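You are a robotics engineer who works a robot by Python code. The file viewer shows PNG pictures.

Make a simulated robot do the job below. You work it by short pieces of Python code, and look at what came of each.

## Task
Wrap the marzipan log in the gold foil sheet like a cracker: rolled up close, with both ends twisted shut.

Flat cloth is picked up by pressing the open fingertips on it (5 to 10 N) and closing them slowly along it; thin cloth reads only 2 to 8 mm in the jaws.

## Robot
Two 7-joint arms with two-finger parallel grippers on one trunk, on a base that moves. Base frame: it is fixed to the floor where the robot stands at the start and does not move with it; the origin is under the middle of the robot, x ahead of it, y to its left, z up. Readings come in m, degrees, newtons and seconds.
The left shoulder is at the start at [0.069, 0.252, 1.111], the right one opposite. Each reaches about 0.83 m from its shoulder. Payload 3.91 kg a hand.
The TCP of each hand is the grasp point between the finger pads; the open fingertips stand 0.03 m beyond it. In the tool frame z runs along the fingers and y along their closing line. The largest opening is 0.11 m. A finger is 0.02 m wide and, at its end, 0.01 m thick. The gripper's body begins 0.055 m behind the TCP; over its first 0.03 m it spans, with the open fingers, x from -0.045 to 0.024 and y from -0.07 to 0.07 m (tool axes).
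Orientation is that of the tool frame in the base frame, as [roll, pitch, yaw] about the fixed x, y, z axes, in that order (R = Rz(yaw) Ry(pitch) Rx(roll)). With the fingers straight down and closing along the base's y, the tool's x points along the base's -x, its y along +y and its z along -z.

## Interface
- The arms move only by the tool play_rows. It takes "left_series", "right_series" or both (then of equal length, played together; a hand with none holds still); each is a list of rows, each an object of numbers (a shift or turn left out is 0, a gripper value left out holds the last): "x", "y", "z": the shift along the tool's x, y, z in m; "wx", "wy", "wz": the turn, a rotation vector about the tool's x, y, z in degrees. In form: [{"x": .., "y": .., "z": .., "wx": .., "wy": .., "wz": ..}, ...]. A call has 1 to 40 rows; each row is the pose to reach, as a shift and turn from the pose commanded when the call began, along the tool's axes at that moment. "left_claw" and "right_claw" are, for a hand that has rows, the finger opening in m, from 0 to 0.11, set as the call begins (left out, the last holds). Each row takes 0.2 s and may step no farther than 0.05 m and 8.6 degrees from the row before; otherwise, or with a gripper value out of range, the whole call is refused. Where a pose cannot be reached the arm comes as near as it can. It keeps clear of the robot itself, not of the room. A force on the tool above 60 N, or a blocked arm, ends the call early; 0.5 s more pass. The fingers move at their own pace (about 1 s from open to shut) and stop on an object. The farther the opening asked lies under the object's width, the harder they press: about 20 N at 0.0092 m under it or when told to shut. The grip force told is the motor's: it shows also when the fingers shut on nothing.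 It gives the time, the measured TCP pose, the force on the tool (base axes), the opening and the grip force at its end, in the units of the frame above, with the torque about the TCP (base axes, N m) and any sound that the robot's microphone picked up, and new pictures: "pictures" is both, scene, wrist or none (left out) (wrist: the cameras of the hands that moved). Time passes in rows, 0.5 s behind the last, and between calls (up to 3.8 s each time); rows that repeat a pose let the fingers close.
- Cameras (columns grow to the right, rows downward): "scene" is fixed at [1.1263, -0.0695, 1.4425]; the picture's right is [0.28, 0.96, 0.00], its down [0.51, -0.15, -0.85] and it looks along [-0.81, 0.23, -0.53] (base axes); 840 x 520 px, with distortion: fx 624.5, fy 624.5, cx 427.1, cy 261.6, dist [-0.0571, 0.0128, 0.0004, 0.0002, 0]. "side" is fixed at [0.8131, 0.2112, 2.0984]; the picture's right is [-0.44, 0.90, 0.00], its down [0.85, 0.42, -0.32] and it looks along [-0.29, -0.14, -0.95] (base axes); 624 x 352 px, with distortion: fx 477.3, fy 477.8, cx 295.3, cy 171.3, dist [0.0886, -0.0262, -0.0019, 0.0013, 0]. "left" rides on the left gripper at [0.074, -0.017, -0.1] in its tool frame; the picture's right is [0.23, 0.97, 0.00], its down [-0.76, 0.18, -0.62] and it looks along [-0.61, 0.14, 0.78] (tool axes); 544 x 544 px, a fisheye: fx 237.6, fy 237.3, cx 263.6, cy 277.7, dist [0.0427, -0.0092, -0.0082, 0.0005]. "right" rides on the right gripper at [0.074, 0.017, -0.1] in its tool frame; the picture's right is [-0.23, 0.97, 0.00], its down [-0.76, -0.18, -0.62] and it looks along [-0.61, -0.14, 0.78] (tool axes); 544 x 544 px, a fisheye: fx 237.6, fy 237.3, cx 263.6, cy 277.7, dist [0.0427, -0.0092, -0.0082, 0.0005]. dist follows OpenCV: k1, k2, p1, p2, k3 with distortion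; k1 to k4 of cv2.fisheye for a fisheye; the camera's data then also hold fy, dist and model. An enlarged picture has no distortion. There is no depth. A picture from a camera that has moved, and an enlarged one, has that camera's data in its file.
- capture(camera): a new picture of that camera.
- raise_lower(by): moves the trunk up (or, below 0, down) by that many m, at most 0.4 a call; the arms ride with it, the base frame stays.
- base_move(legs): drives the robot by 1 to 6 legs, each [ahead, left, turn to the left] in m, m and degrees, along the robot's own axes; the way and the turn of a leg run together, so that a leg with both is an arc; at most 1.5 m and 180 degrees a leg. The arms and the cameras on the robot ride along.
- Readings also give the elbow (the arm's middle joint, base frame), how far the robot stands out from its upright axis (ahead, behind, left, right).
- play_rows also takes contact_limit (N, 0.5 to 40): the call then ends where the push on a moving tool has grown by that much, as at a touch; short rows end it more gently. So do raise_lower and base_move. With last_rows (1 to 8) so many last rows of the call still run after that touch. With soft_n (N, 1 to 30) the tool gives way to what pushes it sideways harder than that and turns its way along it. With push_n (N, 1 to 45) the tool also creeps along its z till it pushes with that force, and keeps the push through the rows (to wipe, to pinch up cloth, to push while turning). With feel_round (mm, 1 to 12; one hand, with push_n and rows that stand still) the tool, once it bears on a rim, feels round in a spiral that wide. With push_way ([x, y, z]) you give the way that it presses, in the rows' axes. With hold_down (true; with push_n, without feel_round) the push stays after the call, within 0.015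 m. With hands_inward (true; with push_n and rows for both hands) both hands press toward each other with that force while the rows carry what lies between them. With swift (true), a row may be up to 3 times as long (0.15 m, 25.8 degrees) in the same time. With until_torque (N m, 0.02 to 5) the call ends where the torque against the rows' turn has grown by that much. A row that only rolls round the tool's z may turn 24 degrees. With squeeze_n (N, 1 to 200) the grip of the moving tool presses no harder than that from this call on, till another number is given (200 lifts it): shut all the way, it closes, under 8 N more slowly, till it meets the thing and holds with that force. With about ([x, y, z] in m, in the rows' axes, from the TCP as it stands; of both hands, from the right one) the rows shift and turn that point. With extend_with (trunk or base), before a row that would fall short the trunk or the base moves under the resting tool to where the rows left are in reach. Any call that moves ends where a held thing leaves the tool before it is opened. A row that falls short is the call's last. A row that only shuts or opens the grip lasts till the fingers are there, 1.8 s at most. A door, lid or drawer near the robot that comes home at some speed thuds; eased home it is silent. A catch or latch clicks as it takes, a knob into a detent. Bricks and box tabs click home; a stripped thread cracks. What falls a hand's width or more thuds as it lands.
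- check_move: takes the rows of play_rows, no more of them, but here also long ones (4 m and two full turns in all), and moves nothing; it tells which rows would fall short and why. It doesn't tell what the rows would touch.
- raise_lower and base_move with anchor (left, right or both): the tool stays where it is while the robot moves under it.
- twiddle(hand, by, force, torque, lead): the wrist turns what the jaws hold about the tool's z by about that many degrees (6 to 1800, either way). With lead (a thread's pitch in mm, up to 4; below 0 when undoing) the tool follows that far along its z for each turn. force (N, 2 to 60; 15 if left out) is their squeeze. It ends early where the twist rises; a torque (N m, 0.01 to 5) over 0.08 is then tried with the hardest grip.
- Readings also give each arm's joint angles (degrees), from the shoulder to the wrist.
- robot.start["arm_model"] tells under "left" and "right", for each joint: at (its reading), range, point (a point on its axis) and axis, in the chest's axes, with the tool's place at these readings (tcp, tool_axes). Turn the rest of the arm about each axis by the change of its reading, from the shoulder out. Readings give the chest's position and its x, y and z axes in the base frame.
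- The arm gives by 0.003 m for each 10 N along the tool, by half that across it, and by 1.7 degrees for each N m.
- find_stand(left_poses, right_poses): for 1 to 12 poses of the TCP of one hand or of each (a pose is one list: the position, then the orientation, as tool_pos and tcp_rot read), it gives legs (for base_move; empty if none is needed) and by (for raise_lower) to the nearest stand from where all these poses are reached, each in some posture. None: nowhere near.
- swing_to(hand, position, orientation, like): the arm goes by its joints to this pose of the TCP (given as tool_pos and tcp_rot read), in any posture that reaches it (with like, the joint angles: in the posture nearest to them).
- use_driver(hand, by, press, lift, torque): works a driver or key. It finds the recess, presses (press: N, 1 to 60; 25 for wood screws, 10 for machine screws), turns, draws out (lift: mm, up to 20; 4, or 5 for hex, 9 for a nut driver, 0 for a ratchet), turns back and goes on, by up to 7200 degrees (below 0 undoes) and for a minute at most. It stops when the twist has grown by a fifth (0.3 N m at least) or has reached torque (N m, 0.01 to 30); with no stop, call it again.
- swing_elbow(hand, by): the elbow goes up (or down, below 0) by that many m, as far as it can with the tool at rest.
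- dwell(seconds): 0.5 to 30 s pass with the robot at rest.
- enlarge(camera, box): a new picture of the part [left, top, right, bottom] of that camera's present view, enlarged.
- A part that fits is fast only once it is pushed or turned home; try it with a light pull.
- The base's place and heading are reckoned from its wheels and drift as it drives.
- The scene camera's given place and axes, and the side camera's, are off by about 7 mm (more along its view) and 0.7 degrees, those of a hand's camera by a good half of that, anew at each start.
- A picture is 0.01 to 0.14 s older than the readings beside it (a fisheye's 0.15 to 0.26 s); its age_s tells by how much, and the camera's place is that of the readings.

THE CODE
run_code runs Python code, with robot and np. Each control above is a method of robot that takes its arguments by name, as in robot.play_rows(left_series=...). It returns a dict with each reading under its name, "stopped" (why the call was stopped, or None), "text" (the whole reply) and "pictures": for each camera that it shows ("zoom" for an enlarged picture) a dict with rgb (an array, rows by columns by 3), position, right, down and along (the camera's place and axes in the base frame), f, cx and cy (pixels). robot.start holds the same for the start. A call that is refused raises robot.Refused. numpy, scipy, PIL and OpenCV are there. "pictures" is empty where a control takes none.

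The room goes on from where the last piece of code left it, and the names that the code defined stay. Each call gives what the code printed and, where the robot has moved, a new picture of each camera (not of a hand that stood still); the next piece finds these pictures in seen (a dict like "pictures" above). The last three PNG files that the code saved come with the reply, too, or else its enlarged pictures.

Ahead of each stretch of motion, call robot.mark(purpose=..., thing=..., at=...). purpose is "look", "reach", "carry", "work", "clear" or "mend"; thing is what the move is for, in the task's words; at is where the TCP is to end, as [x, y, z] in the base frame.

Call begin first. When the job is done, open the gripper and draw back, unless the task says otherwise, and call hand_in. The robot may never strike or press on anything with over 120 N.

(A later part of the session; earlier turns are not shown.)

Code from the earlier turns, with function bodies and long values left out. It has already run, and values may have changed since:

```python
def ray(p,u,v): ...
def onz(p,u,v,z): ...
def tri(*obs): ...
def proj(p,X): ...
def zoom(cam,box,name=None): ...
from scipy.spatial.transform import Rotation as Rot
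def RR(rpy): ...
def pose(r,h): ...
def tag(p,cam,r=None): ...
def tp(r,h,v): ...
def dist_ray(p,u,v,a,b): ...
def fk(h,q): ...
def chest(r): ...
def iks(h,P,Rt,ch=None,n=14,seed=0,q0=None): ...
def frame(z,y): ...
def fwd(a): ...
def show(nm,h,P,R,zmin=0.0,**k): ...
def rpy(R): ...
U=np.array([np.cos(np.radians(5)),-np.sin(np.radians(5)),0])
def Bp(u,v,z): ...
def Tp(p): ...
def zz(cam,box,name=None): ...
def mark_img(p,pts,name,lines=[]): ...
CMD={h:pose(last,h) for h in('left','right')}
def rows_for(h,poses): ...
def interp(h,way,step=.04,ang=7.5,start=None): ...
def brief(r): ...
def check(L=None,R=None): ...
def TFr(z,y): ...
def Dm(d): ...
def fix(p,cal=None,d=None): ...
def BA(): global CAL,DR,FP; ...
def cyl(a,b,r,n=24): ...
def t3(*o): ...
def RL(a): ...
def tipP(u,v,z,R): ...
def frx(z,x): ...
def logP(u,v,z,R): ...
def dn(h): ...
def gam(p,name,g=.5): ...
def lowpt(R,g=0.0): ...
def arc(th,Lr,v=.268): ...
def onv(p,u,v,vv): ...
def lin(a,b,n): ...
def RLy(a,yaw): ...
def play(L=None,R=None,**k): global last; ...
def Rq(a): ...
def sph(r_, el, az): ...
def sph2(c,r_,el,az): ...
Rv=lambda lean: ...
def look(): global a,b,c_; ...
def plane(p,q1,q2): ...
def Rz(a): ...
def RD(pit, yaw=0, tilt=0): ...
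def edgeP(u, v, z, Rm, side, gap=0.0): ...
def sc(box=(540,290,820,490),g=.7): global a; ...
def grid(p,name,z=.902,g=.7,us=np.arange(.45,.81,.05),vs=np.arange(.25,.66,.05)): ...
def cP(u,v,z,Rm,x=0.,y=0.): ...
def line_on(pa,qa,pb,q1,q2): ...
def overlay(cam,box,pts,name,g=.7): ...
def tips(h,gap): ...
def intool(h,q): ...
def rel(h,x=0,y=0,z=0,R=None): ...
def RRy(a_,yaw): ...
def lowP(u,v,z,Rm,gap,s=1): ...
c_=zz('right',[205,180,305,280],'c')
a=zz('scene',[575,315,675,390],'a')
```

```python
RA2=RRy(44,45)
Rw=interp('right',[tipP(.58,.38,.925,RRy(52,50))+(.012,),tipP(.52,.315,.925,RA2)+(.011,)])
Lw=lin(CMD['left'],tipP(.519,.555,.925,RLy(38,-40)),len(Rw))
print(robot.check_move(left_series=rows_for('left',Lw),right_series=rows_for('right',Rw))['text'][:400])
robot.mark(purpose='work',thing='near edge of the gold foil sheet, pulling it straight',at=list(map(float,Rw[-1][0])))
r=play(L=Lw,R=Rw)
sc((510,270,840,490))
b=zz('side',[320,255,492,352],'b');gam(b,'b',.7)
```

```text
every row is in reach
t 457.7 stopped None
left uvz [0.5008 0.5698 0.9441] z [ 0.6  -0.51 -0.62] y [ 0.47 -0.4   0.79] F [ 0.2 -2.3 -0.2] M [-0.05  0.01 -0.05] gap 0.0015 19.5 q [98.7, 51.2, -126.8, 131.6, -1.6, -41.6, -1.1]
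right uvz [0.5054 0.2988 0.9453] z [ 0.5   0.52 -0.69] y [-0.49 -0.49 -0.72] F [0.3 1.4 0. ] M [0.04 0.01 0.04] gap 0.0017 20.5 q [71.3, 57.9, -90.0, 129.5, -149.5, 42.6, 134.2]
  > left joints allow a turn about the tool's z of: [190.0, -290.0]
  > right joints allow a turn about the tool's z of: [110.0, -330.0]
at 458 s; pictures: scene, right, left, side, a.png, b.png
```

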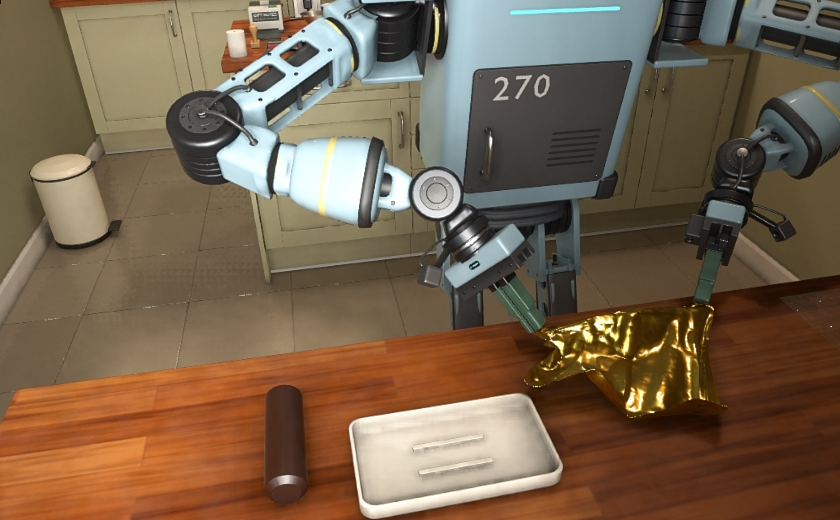

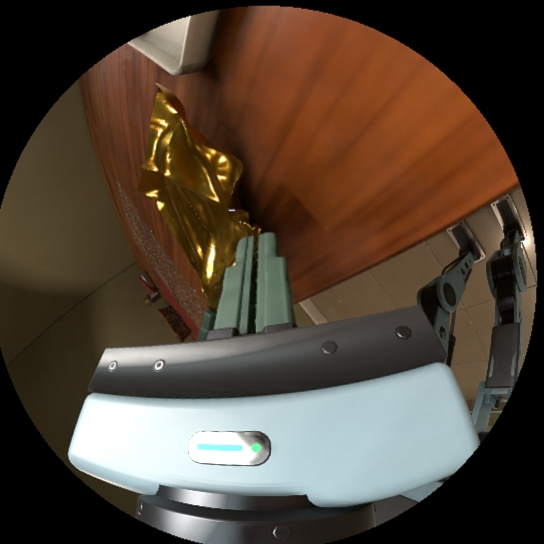

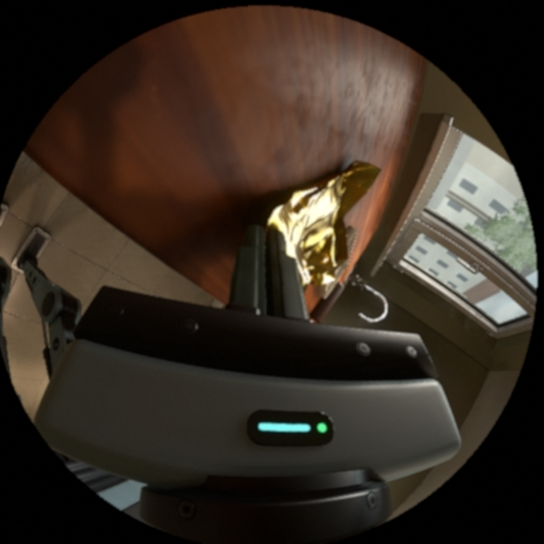

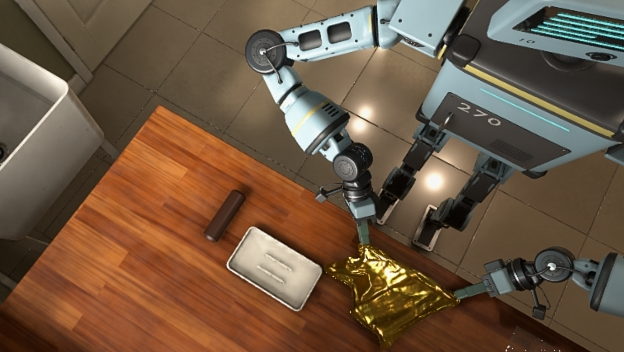

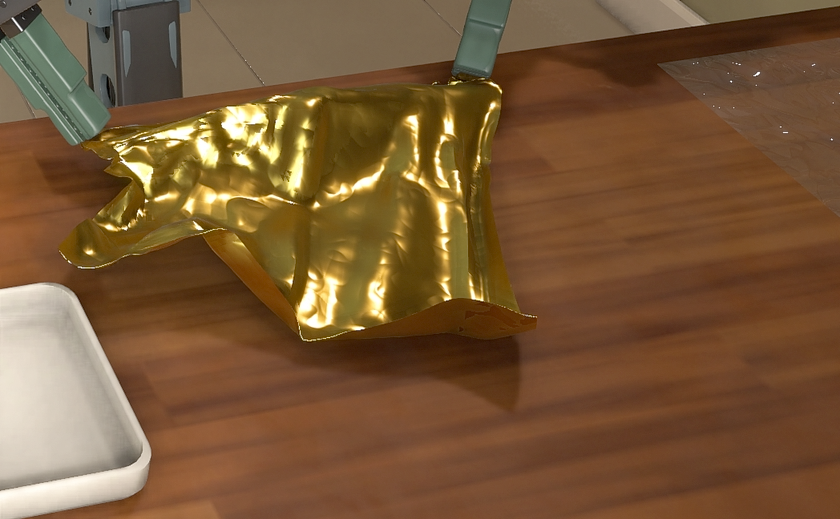

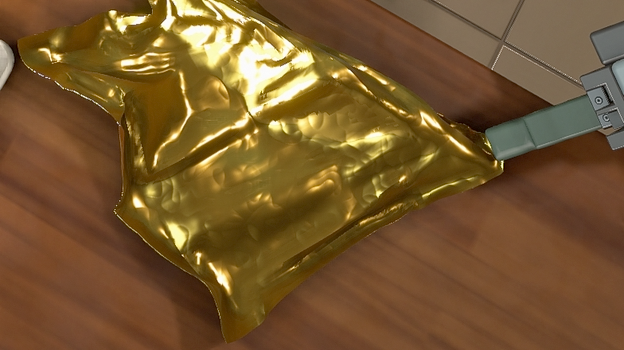

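```python
Lw=interp('left',[tipP(.519,.584,.925,RLy(38,-45))+(.006,)])
r=play(L=Lw,R=lin(CMD['right'],tipP(.52,.321,.925,RA2),len(Lw)))
sc((510,270,840,490))
b=zz('side',[315,245,505,352],'b');gam(b,'b',.7)
```

```text
t 459.2 stopped None
left uvz [0.5016 0.5956 0.9452] z [ 0.55 -0.57 -0.61] y [ 0.43 -0.43  0.79] F [-0.4 -8.8 -0.1] M [-0.17 -0.01 -0.19] gap 0.0015 20.2 q [100.3, 57.9, -128.1, 129.9, -1.6, -29.7, -7.4]
right uvz [0.506  0.3076 0.9451] z [ 0.5   0.53 -0.69] y [-0.49 -0.49 -0.72] F [ 0.3  8.4 -0.1] M [ 0.2  -0.    0.12] gap 0.0017 19.7 q [71.0, 56.6, -89.7, 129.1, -149.8, 42.8, 134.6]
  > left joints allow a turn about the tool's z of: [190.0, -300.0]
  > right joints allow a turn about the tool's z of: [110.0, -330.0]
at 459 s; pictures: scene, right, left, side, a.png, b.png
```

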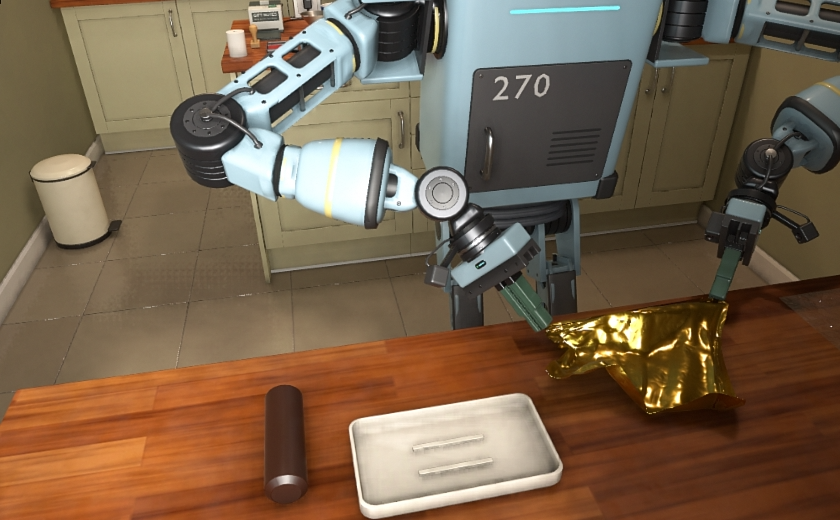

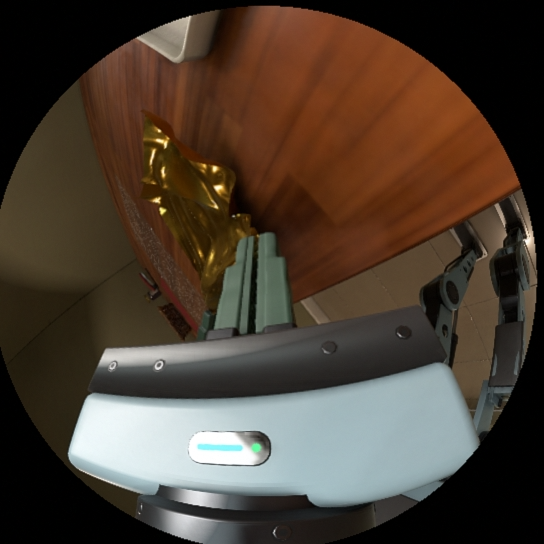

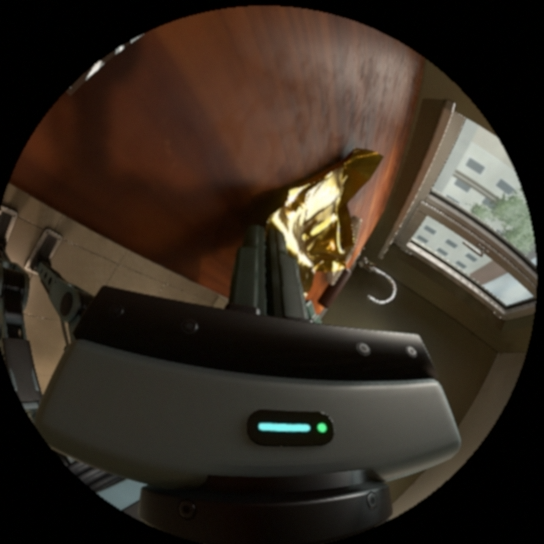

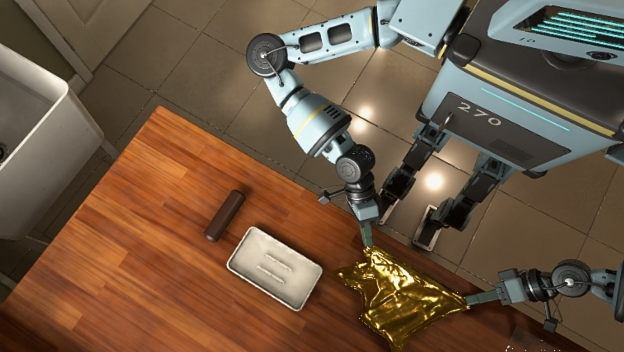

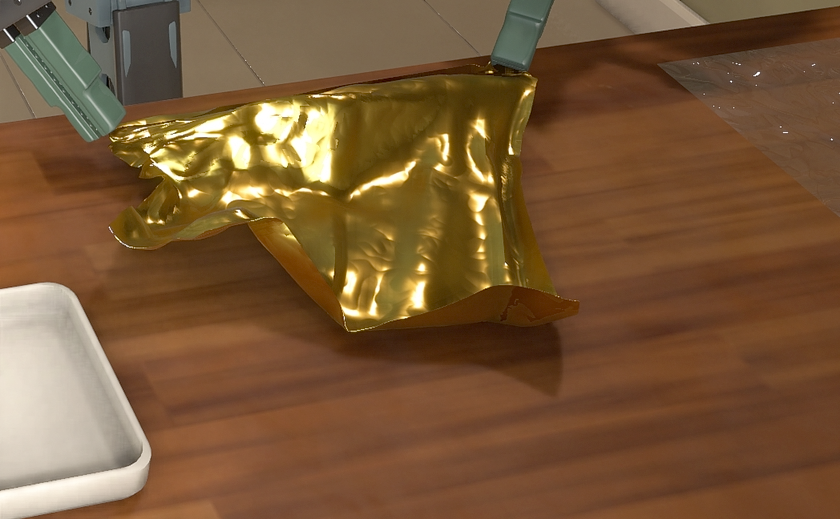

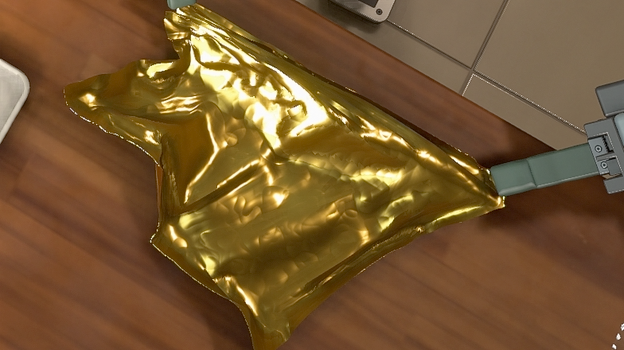

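```python
print('B tip',t3((a,108,228),(b,63,88)))
r=play(L=[tipP(.519,.577,.92,RLy(39,-45)),tipP(.519,.574,.916,RLy(40,-45))],R=[tipP(.52,.322,.919,RA2),tipP(.52,.323,.914,RA2)])
p,Rm=CMD['left']
RL6=RLy(56,-68)
Lw=[tipP(.518,.575,.921,RLy(40,-45))]+interp('left',[tipP(.50,.593,.945,RLy(40,-45))+(.018,),tipP(.53,.55,1.02,RLy(46,-52)),tipP(.61,.35,1.0,RL6)],start=tipP(.518,.575,.921,RLy(40,-45)))
print(robot.check_move(left_series=rows_for('left',Lw))['text'][:400])
robot.mark(purpose='reach',thing='far right corner of the gold foil sheet',at=list(map(float,Lw[-1][0])))
r=play(L=Lw,left_claw=.012)
a=zz('scene',[520,310,660,400],'a');gam(a,'a',.7)
c_=zz('left',[180,130,360,310],'c');gam(c_,'c',.6)
```

```text
B tip (array([0.6281, 0.2785, 0.9508]), [0.0006, 0.0006])
t 460.2 stopped None
left uvz [0.5015 0.5908 0.9377] z [ 0.54 -0.55 -0.64] y [ 0.45 -0.46  0.77] F [-0.6 -2.  -1. ] M [-0.03  0.01  0.  ] gap 0.0015 19.8 q [100.8, 54.9, -129.1, 129.1, 1.3, -31.5, -8.0]
right uvz [0.5051 0.3067 0.934 ] z [ 0.5   0.51 -0.69] y [-0.49 -0.49 -0.72] F [-0.1  2.8 -0.2] M [0.02 0.04 0.01] gap 0.0015 19.8 q [69.2, 56.1, -89.6, 128.2, -151.7, 42.9, 135.0]
  > left joints allow a turn about the tool's z of: [190.0, -300.0]
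  > right joints allow a turn about the tool's z of: [110.0, -330.0]
every row is in reach
t 463.7 stopped None
left uvz [0.6077 0.3681 1.0253] z [ 0.21 -0.52 -0.83] y [ 0.32 -0.77  0.56] F [1.  0.1 0. ] M [-0.    0.02 -0.04] gap 0.0114 0.1 q [113.6, 11.3, -117.0, 89.4, 98.6, -32.1, -82.1]
right uvz [0.5051 0.3064 0.9341] z [ 0.5   0.51 -0.7 ] y [-0.49 -0.49 -0.72] F [-0.2 -0.3 -0.3] M [-0.02 -0.    0.01] gap 0.0015 19.5 q [69.1, 56.1, -89.7, 128.0, -151.8, 42.8, 135.0]
  > left joints allow a turn about the tool's z of: [90.0, -290.0]
at 464 s; pictures: scene, right, left, side, a.png, c.png
```

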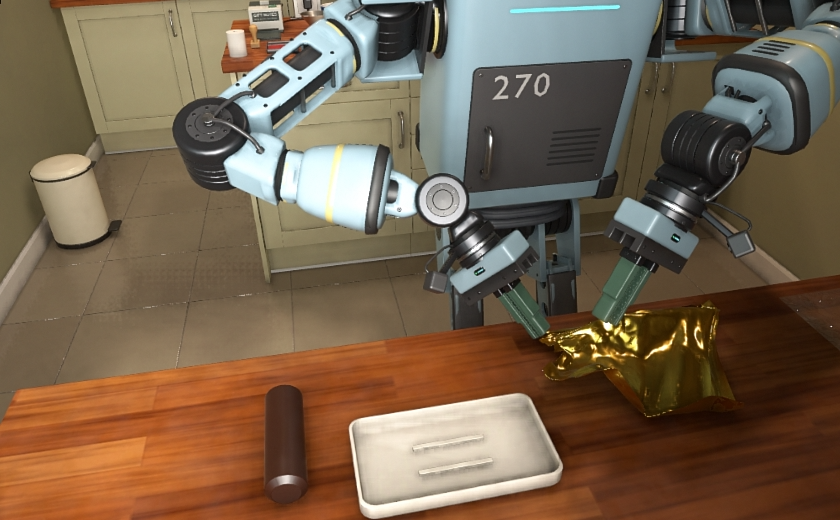

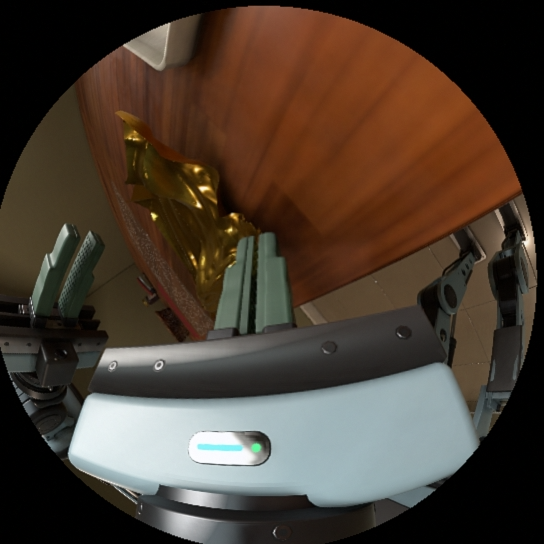

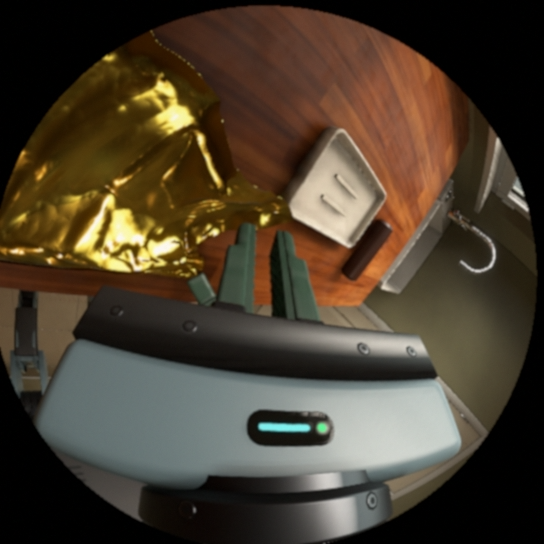

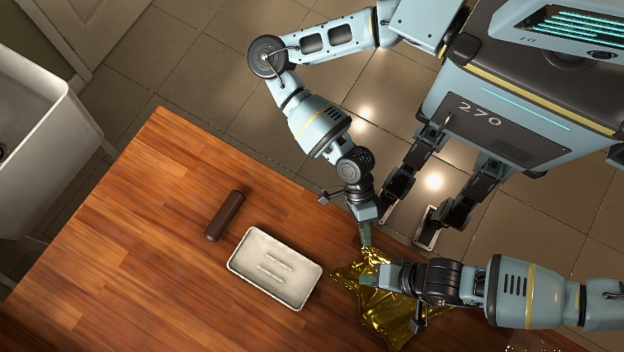

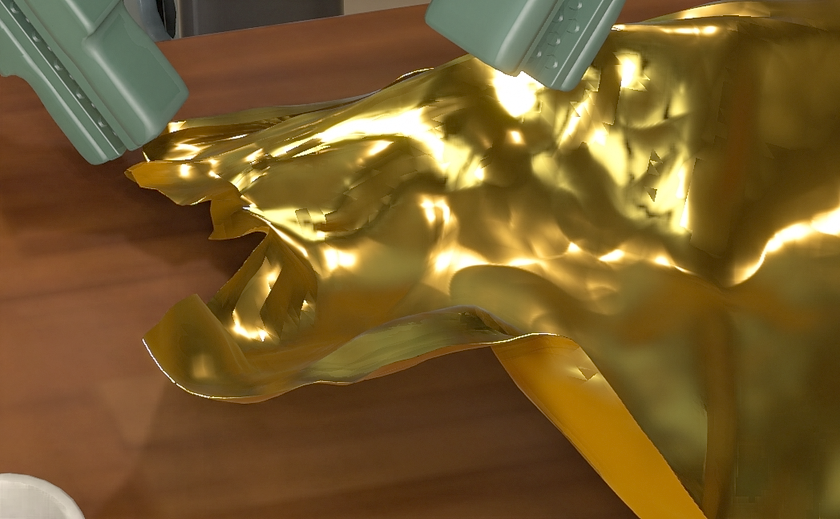

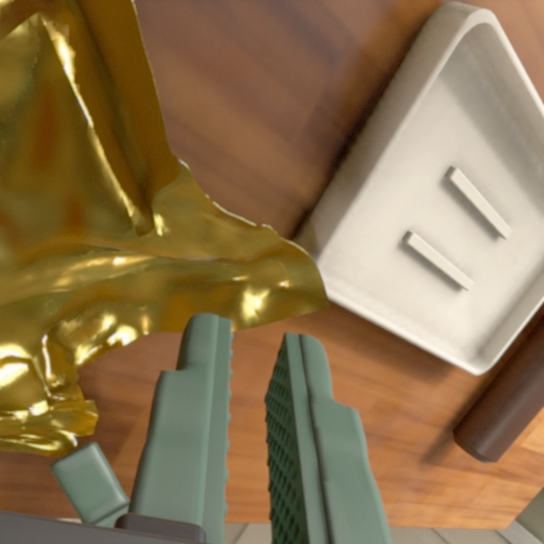

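```python
for nm,q1,q2 in[('tip',(143,342),(328,307)),('near',(195,295),(240,330)),('far',(240,402),(300,247)),('far2',(325,382),(265,226)),('bottom',(250,335),(255,300))]:
    print(nm,t3((a,*q1),(c_,*q2)))
RB=Rot.from_rotvec(U*np.radians(-20)).as_matrix()@RL(90)
Lw=interp('left',[tipP(.628,.305,.975,RB),tipP(.628,.298,.94,RB)],ang=8.4)
L2=interp('left',[tipP(.765,.318,.925,Rot.from_rotvec(U*np.radians(-20)).as_matrix()@RL(70))],start=Lw[-1])
print(len(Lw),robot.check_move(left_series=rows_for('left',Lw+L2))['text'][:400])
```

```text
tip (array([0.6254, 0.2752, 0.9497]), [0.0012, 0.0012])
near (array([0.6019, 0.2971, 0.9376]), [0.0013, 0.0013])
far (array([0.6373, 0.293 , 0.9393]), [0.0001, 0.0001])
far2 (array([0.6368, 0.3121, 0.9396]), [0.0006, 0.0006])
bottom (array([0.6162, 0.3021, 0.9399]), [0.0029, 0.0029])
10 left hand would fall short: row 14 (row 14: the arm would meet the robot's body; short by 0.028 m and 4.0 degrees; the last pose is in reach with the trunk moved by -0.15 m; with extend_with the robot looks for a place from which the rows are in reach)
at 464 s; pictures: scene, side
```

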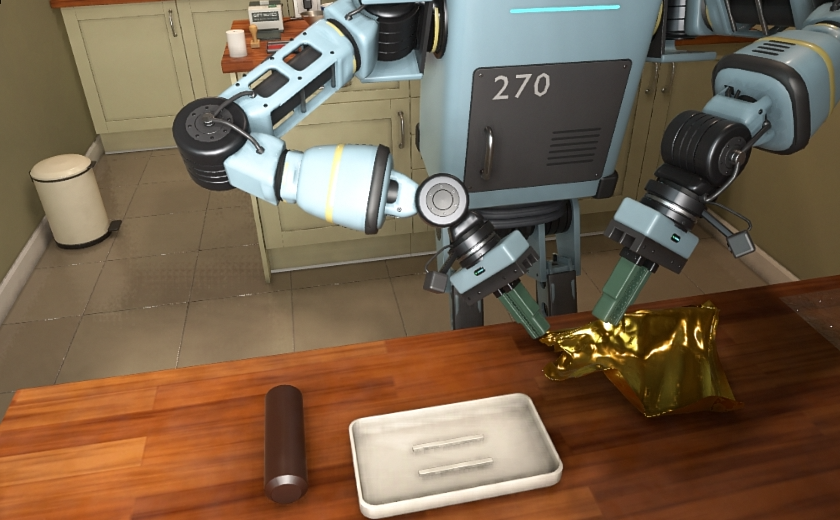

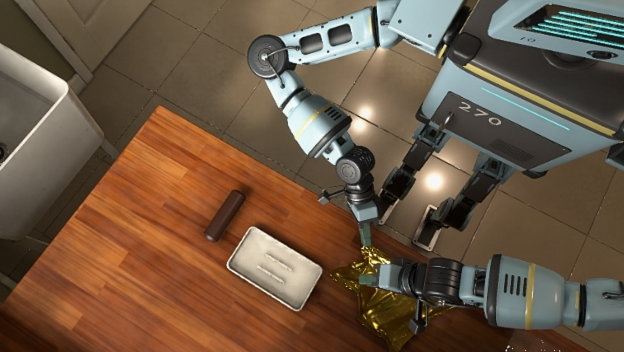

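```python
def RBt(t,pit,yw=0): return Rz(yw)@Rot.from_rotvec(U*np.radians(t)).as_matrix()@RL(pit)
Lw=interp('left',[tipP(.622,.303,.972,RB),tipP(.621,.294,.945,RB)+(.015,),tipP(.621,.288,.926,RB)+(.01,)],ang=8.4)
for t,pit in((-25,62),(-28,55)):
    L2=interp('left',[tipP(.765,.325,.93,RBt(t,pit))],start=Lw[-1])
    print(robot.check_move(left_series=rows_for('left',Lw+L2))['text'][:200])
r=play(L=Lw,left_claw=.05)
a=zz('scene',[520,320,640,400],'a');gam(a,'a',.7)
c_=zz('left',[190,170,340,320],'c');gam(c_,'c',.6)
```

```text
every row is in reach
every row is in reach
t 466.7 stopped None
left uvz [0.621  0.2974 0.9552] z [ 0.   -0.34 -0.94] y [ 1.  0. -0.] F [-0.5 -0.3 -0.6] M [-0.01  0.03  0.  ] gap 0.0504 0.0 q [103.1, -11.5, -118.4, 51.7, 122.5, -52.2, -37.3]
right uvz [0.5052 0.3063 0.9343] z [ 0.5   0.51 -0.7 ] y [-0.49 -0.49 -0.72] F [ 0.3 -0.5  0.1] M [-0.    0.01  0.  ] gap 0.0015 20.0 q [69.4, 56.2, -89.5, 128.4, -151.7, 43.1, 135.0]
  > left joints allow a turn about the tool's z of: [140.0, -130.0]
at 467 s; pictures: scene, left, side, a.png, c.png
```

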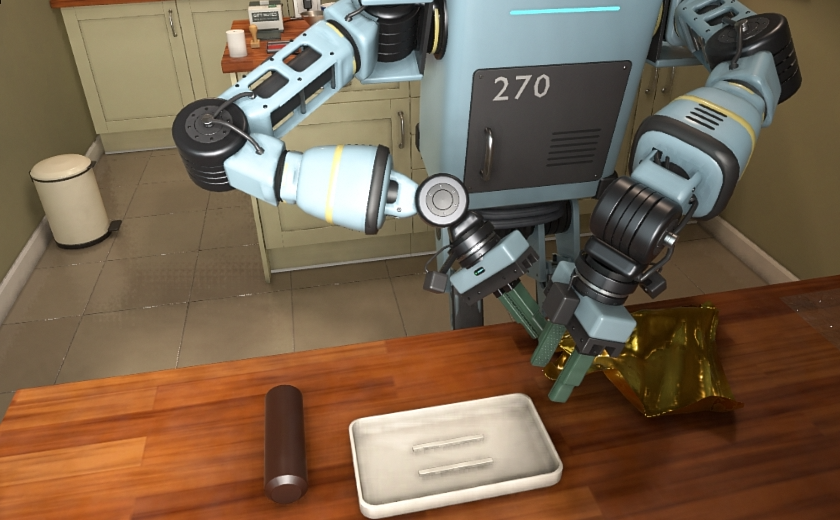

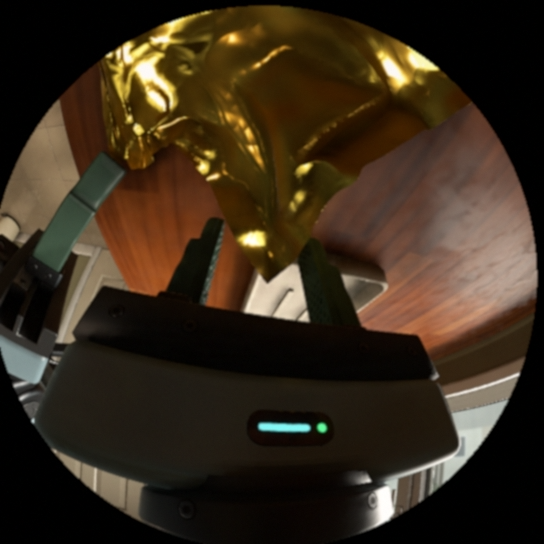

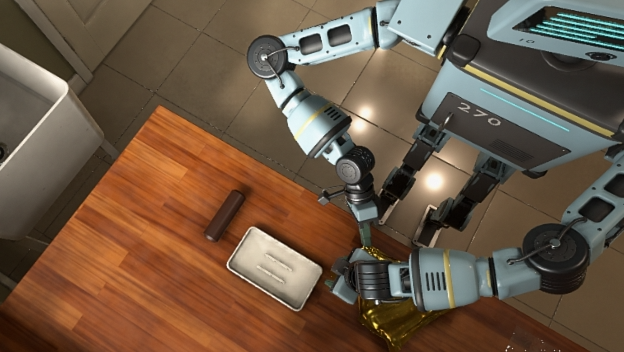

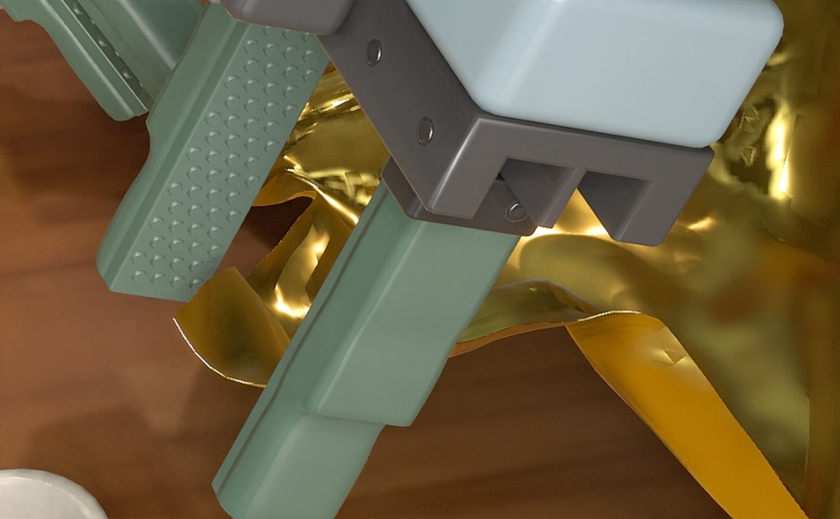

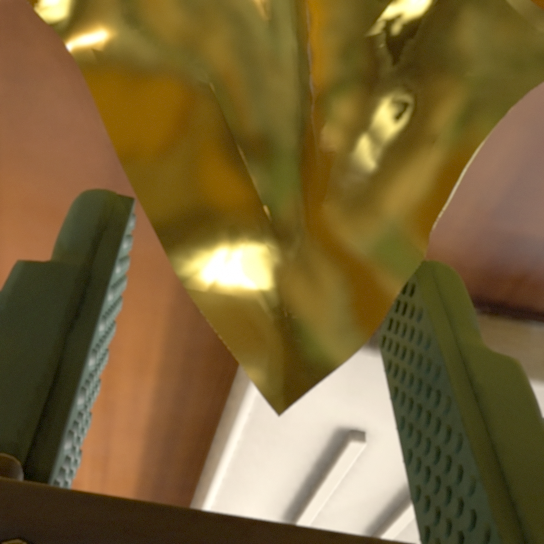

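```python
for nm,q1,q2 in[('tip',(175,320),(280,414)),('near',(235,267),(185,280)),('far',(265,386),(365,345))]:
    x,e=t3((a,*q1),(c_,*q2));print(nm,x,e,intool('left',x))
```

```text
tip [0.6293 0.2741 0.9526] [0.0005, 0.0005] [-0.021   0.0081  0.0104]
near [0.6081 0.2948 0.943 ] [0.0008, 0.0008] [ 0.0018 -0.013   0.0124]
far [0.6407 0.2876 0.9441] [0.0002, 0.0002] [-0.0054  0.0196  0.0138]
at 467 s; pictures: none, as the robot has not moved
```

```python
r=play(L=[rel('left',-.004,.003,0)]*4,left_claw=0.)
c_=zz('left',[190,170,340,320],'c');gam(c_,'c',.6)
```

```text
t 467.6 stopped None
left uvz [0.6237 0.2957 0.956 ] z [ 0.   -0.34 -0.94] y [ 1.  0. -0.] F [ 0.5  0.5 -0.5] M [0.01 0.02 0.02] gap 0.0014 19.7 q [102.6, -12.3, -117.9, 49.9, 122.6, -53.0, -38.0]
right uvz [0.5051 0.3065 0.9341] z [ 0.5   0.51 -0.7 ] y [-0.49 -0.49 -0.72] F [ 0.3  0.  -0.2] M [ 0.   -0.01 -0.02] gap 0.0015 19.9 q [69.4, 56.2, -89.5, 128.4, -151.7, 43.1, 135.0]
  > left_mean force: [0.1, -0.18, 0.2]
  > right_mean force: [-0.03, -0.24, 0.22]
  > left joints allow a turn about the tool's z of: [130.0, -120.0]
at 468 s; pictures: scene, left, side, c.png
```

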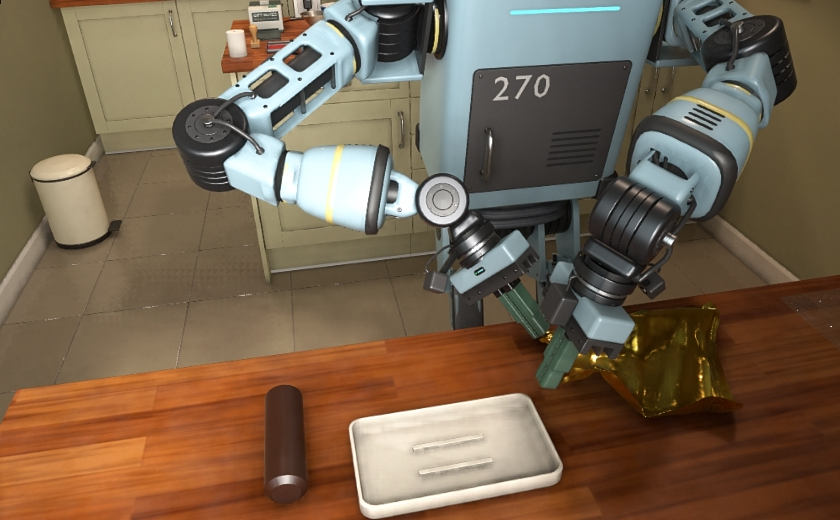

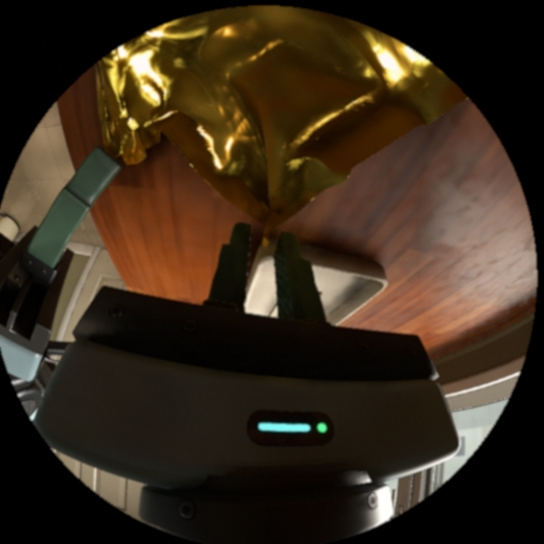

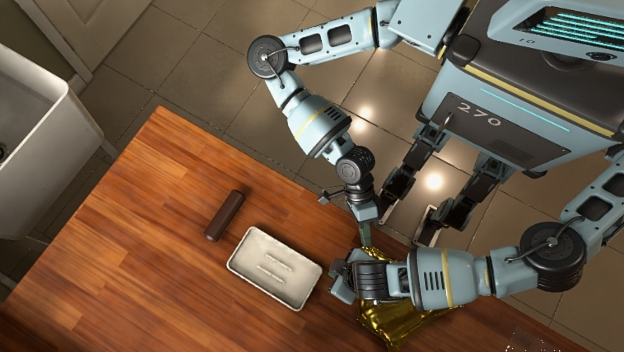

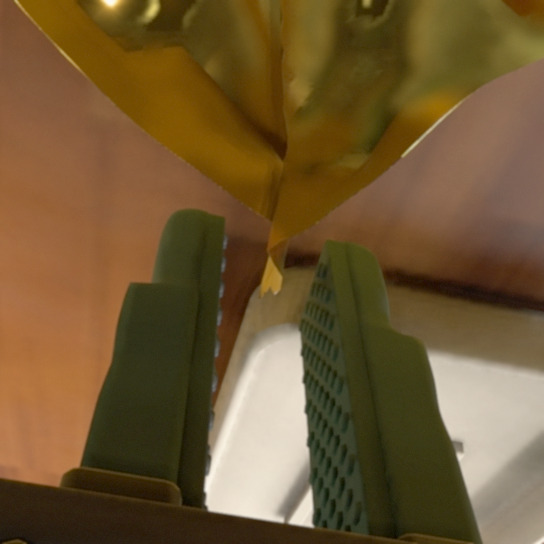

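```python
Lw=interp('left',[tipP(.66,.305,.93,RBt(-21,82))+(.012,),tipP(.752,.325,.925,RBt(-25,62))+(.009,)])
Rw=lin(CMD['right'],tipP(.512,.323,.92,RRy(44,35)),len(Lw))
print(robot.check_move(left_series=rows_for('left',Lw),right_series=rows_for('right',Rw))['text'][:400])
robot.mark(purpose='work',thing='right edge of the gold foil sheet, pulling it straight',at=list(map(float,Lw[-1][0])))
r=play(L=Lw,R=Rw)
sc((510,280,840,500))
c_=zz('right',[130,70,350,290],'c');gam(c_,'c',.6)
```

```text
every row is in reach
t 470.9 stopped None
left uvz [0.7344 0.3359 0.9493] z [ 0.46 -0.38 -0.8 ] y [0.89 0.2  0.41] F [-6.7 -0.7  0.3] M [0.01 0.16 0.  ] gap 0.0018 19.8 q [100.4, -8.3, -121.8, 48.3, 95.9, -31.0, -20.6]
right uvz [0.4987 0.3102 0.9416] z [ 0.59  0.41 -0.69] y [-0.56 -0.4  -0.72] F [ 5.4  0.7 -0.2] M [ 0.   -0.16 -0.1 ] gap 0.0014 19.8 q [62.6, 53.4, -83.5, 132.7, -161.4, 56.3, 146.4]
  > left joints allow a turn about the tool's z of: [150.0, -200.0]
  > right joints allow a turn about the tool's z of: [100.0, -330.0]
at 471 s; pictures: scene, right, left, side, a.png, c.png
```

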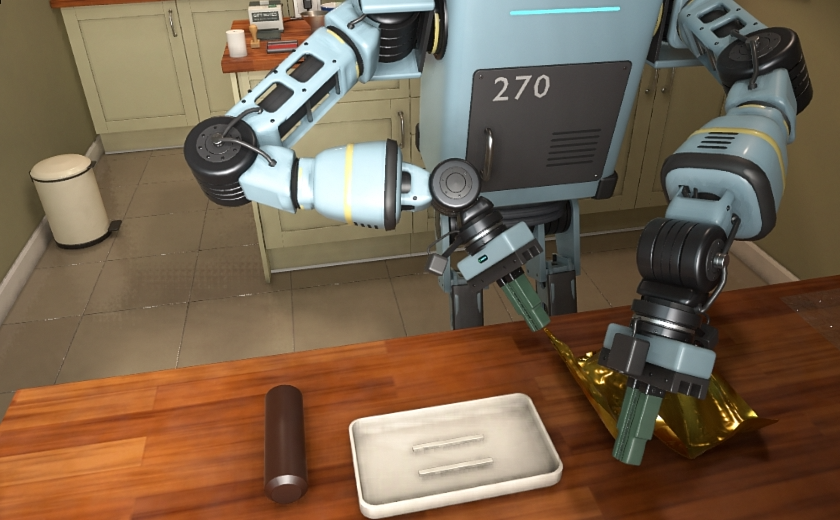

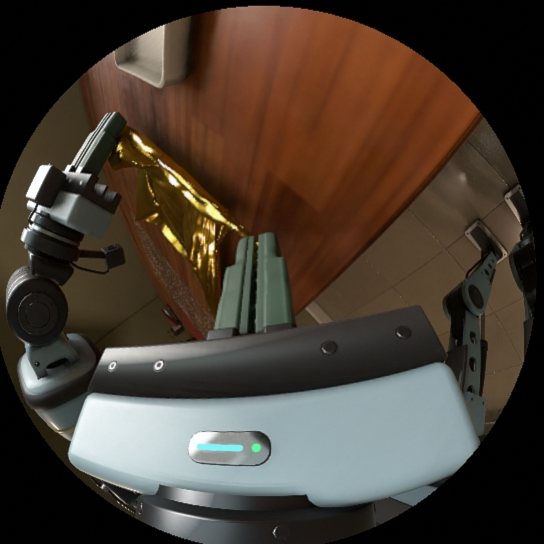

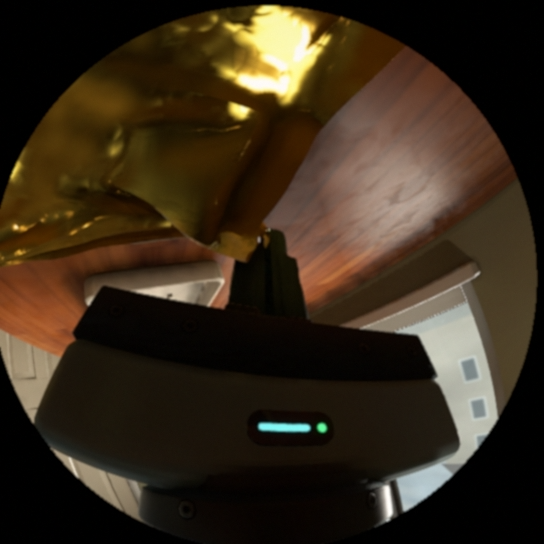

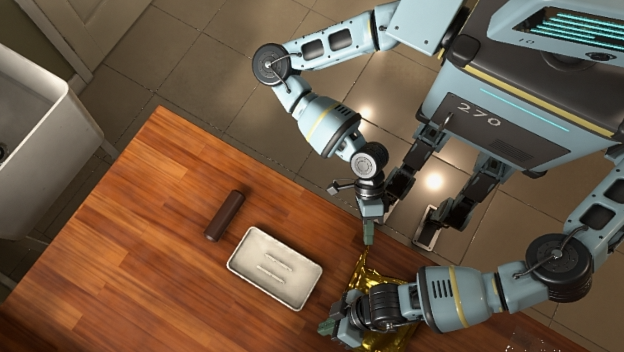

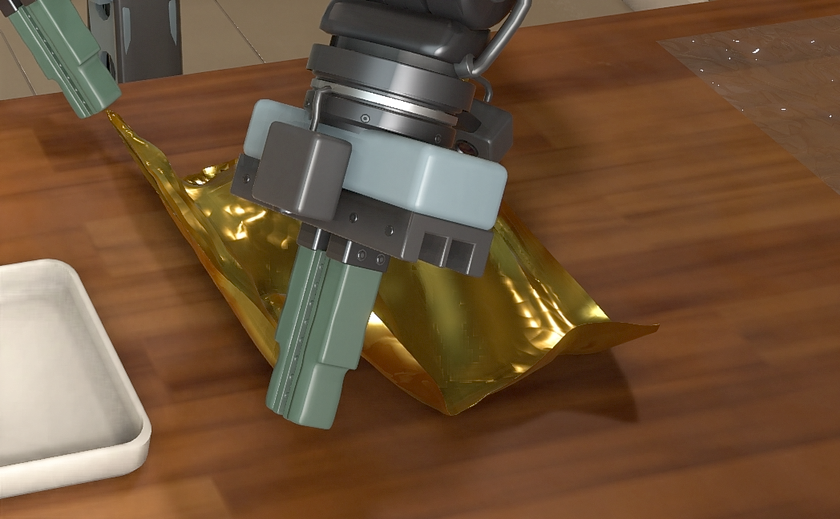

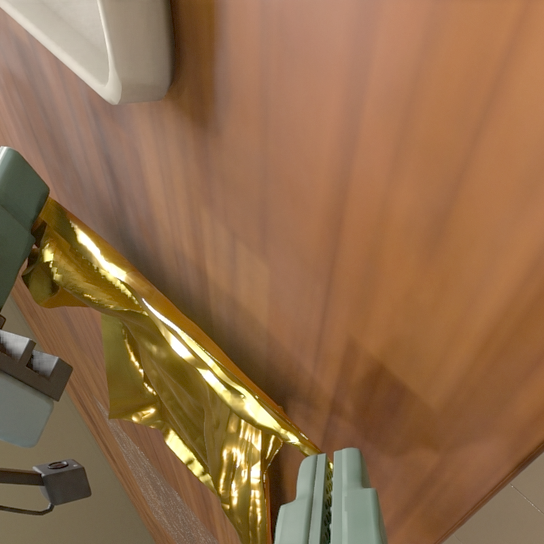

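```python
r=play(L=interp('left',[tipP(.760,.325,.92,RBt(-25,62))+(.005,)]),R=interp('right',[tipP(.507,.323,.918,RRy(44,35))+(.003,)]))
r=play(L=interp('left',[tipP(.746,.325,.914,RBt(-25,62))+(.008,)]),R=interp('right',[tipP(.513,.323,.914,RRy(44,35))+(.004,)]))
q0=tipP(.745,.325,.917,RBt(-25,62))
Lw=[q0]+interp('left',[tipP(.735,.332,.96,RBt(-25,62))+(.025,),tipP(.70,.42,1.03,RLy(58,-25)),tipP(.62,.58,1.03,RLy(55,-35))],start=q0)
robot.mark(purpose='reach',thing='left side of the gold foil sheet',at=list(map(float,Lw[-1][0])))
r=play(L=Lw,left_claw=.012)
sc((510,280,840,500))
b=zz('side',[315,235,523,352],'b');gam(b,'b',.7)
```

```text
t 471.9 stopped None
left uvz [0.742  0.3343 0.9457] z [ 0.46 -0.38 -0.81] y [0.89 0.2  0.41] F [-12.3  -0.9   0.9] M [-0.07  0.33 -0.01] gap 0.0019 19.7 q [98.2, -9.3, -119.7, 43.8, 97.9, -32.4, -25.7]
right uvz [0.4966 0.3092 0.9394] z [ 0.6   0.41 -0.68] y [-0.56 -0.4  -0.73] F [13.3  0.9  0.7] M [ 0.   -0.27 -0.13] gap 0.0014 20.2 q [61.8, 53.4, -83.5, 133.0, -162.9, 56.6, 146.8]
  > left joints allow a turn about the tool's z of: [140.0, -210.0]
  > right joints allow a turn about the tool's z of: [100.0, -320.0]
t 472.9 stopped None
left uvz [0.7343 0.3367 0.9403] z [ 0.47 -0.38 -0.8 ] y [0.88 0.2  0.42] F [-1.6  0.3  0.7] M [ 0.    0.07 -0.01] gap 0.0014 20.0 q [99.7, -8.2, -122.7, 49.1, 93.5, -29.7, -18.0]
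right uvz [0.4962 0.3091 0.9342] z [ 0.59  0.42 -0.69] y [-0.57 -0.4  -0.72] F [ 0.8 -0.1 -0.9] M [-0.01 -0.04  0.01] gap 0.0013 19.7 q [61.7, 53.4, -83.6, 132.2, -161.8, 55.5, 146.1]
  > left joints allow a turn about the tool's z of: [150.0, -190.0]
  > right joints allow a turn about the tool's z of: [100.0, -320.0]
t 476.2 stopped None
left uvz [0.6055 0.5911 1.055 ] z [ 0.47 -0.33 -0.82] y [ 0.67 -0.47  0.58] F [0.5 0.2 1.1] M [-0.    0.02  0.01] gap 0.0117 0.0 q [124.9, 43.0, -125.3, 115.6, 69.8, -38.4, -41.5]
right uvz [0.4961 0.309  0.9339] z [ 0.59  0.42 -0.69] y [-0.57 -0.4  -0.72] F [ 0.3  0.2 -0.3] M [ 0.01  0.   -0.01] gap 0.0013 20.0 q [61.6, 53.3, -83.8, 131.9, -161.6, 55.3, 146.0]
  > left joints allow a turn about the tool's z of: [140.0, -230.0]
at 476 s; pictures: scene, right, left, side, a.png, b.png
```

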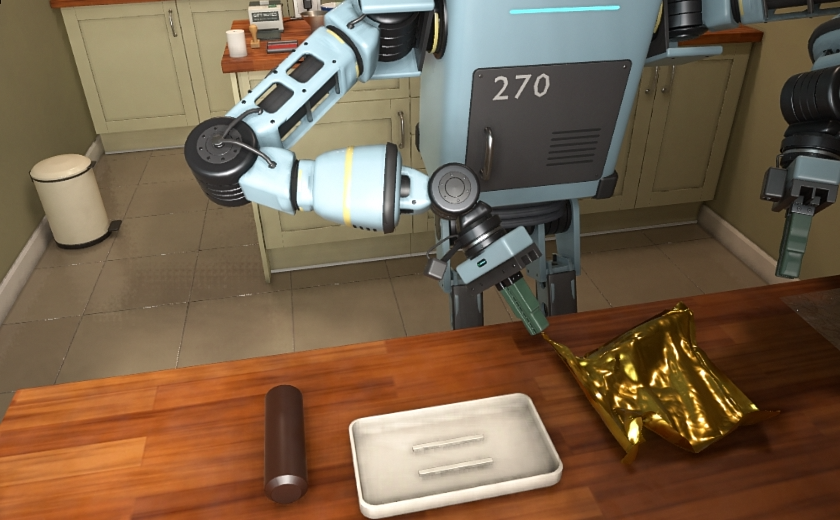

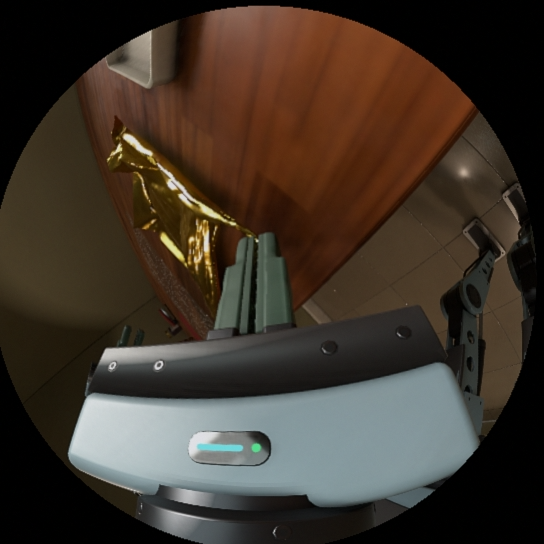

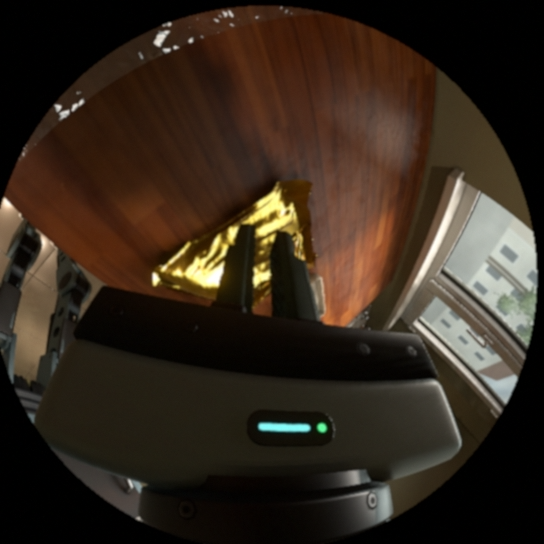

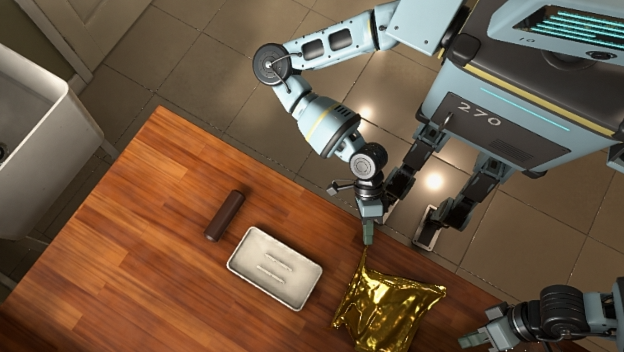

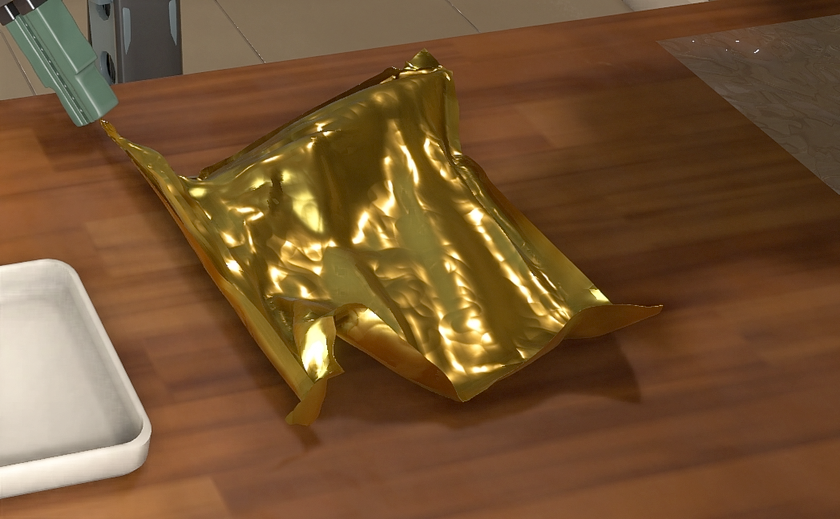

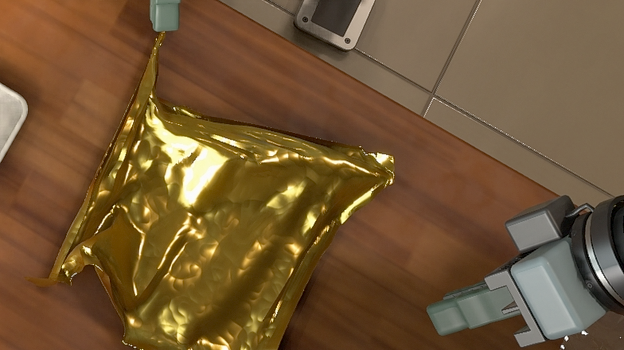

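```python
a=zz('scene',[535,325,725,470],'a');gam(a,'a',.65)
b=zz('side',[322,243,422,343],'b');gam(b,'b',.7)
c_=zz('right',[100,110,260,270],'c');gam(c_,'c',.6)
```

```text
at 476 s; pictures: a.png, b.png, c.png
```

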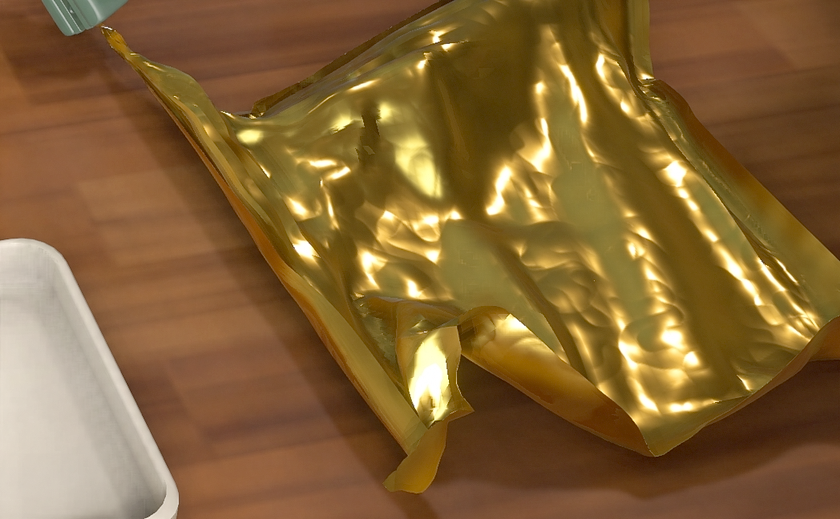

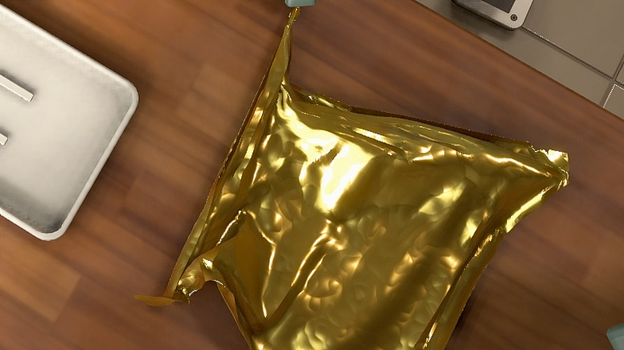

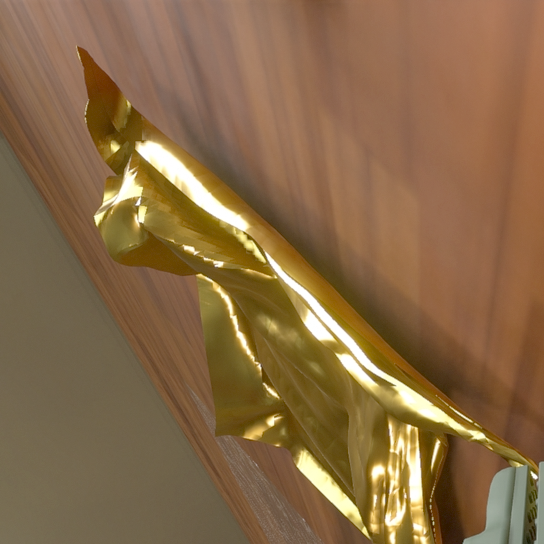

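```python
d_=zz('scene',[640,290,800,460],'d');gam(d_,'d',.65)
e_=zz('side',[365,268,465,352],'e');gam(e_,'e',.7)
f_=zz('left',[145,160,325,340],'f');gam(f_,'f',.8)
```

```text
at 476 s; pictures: d.png, e.png, f.png
```

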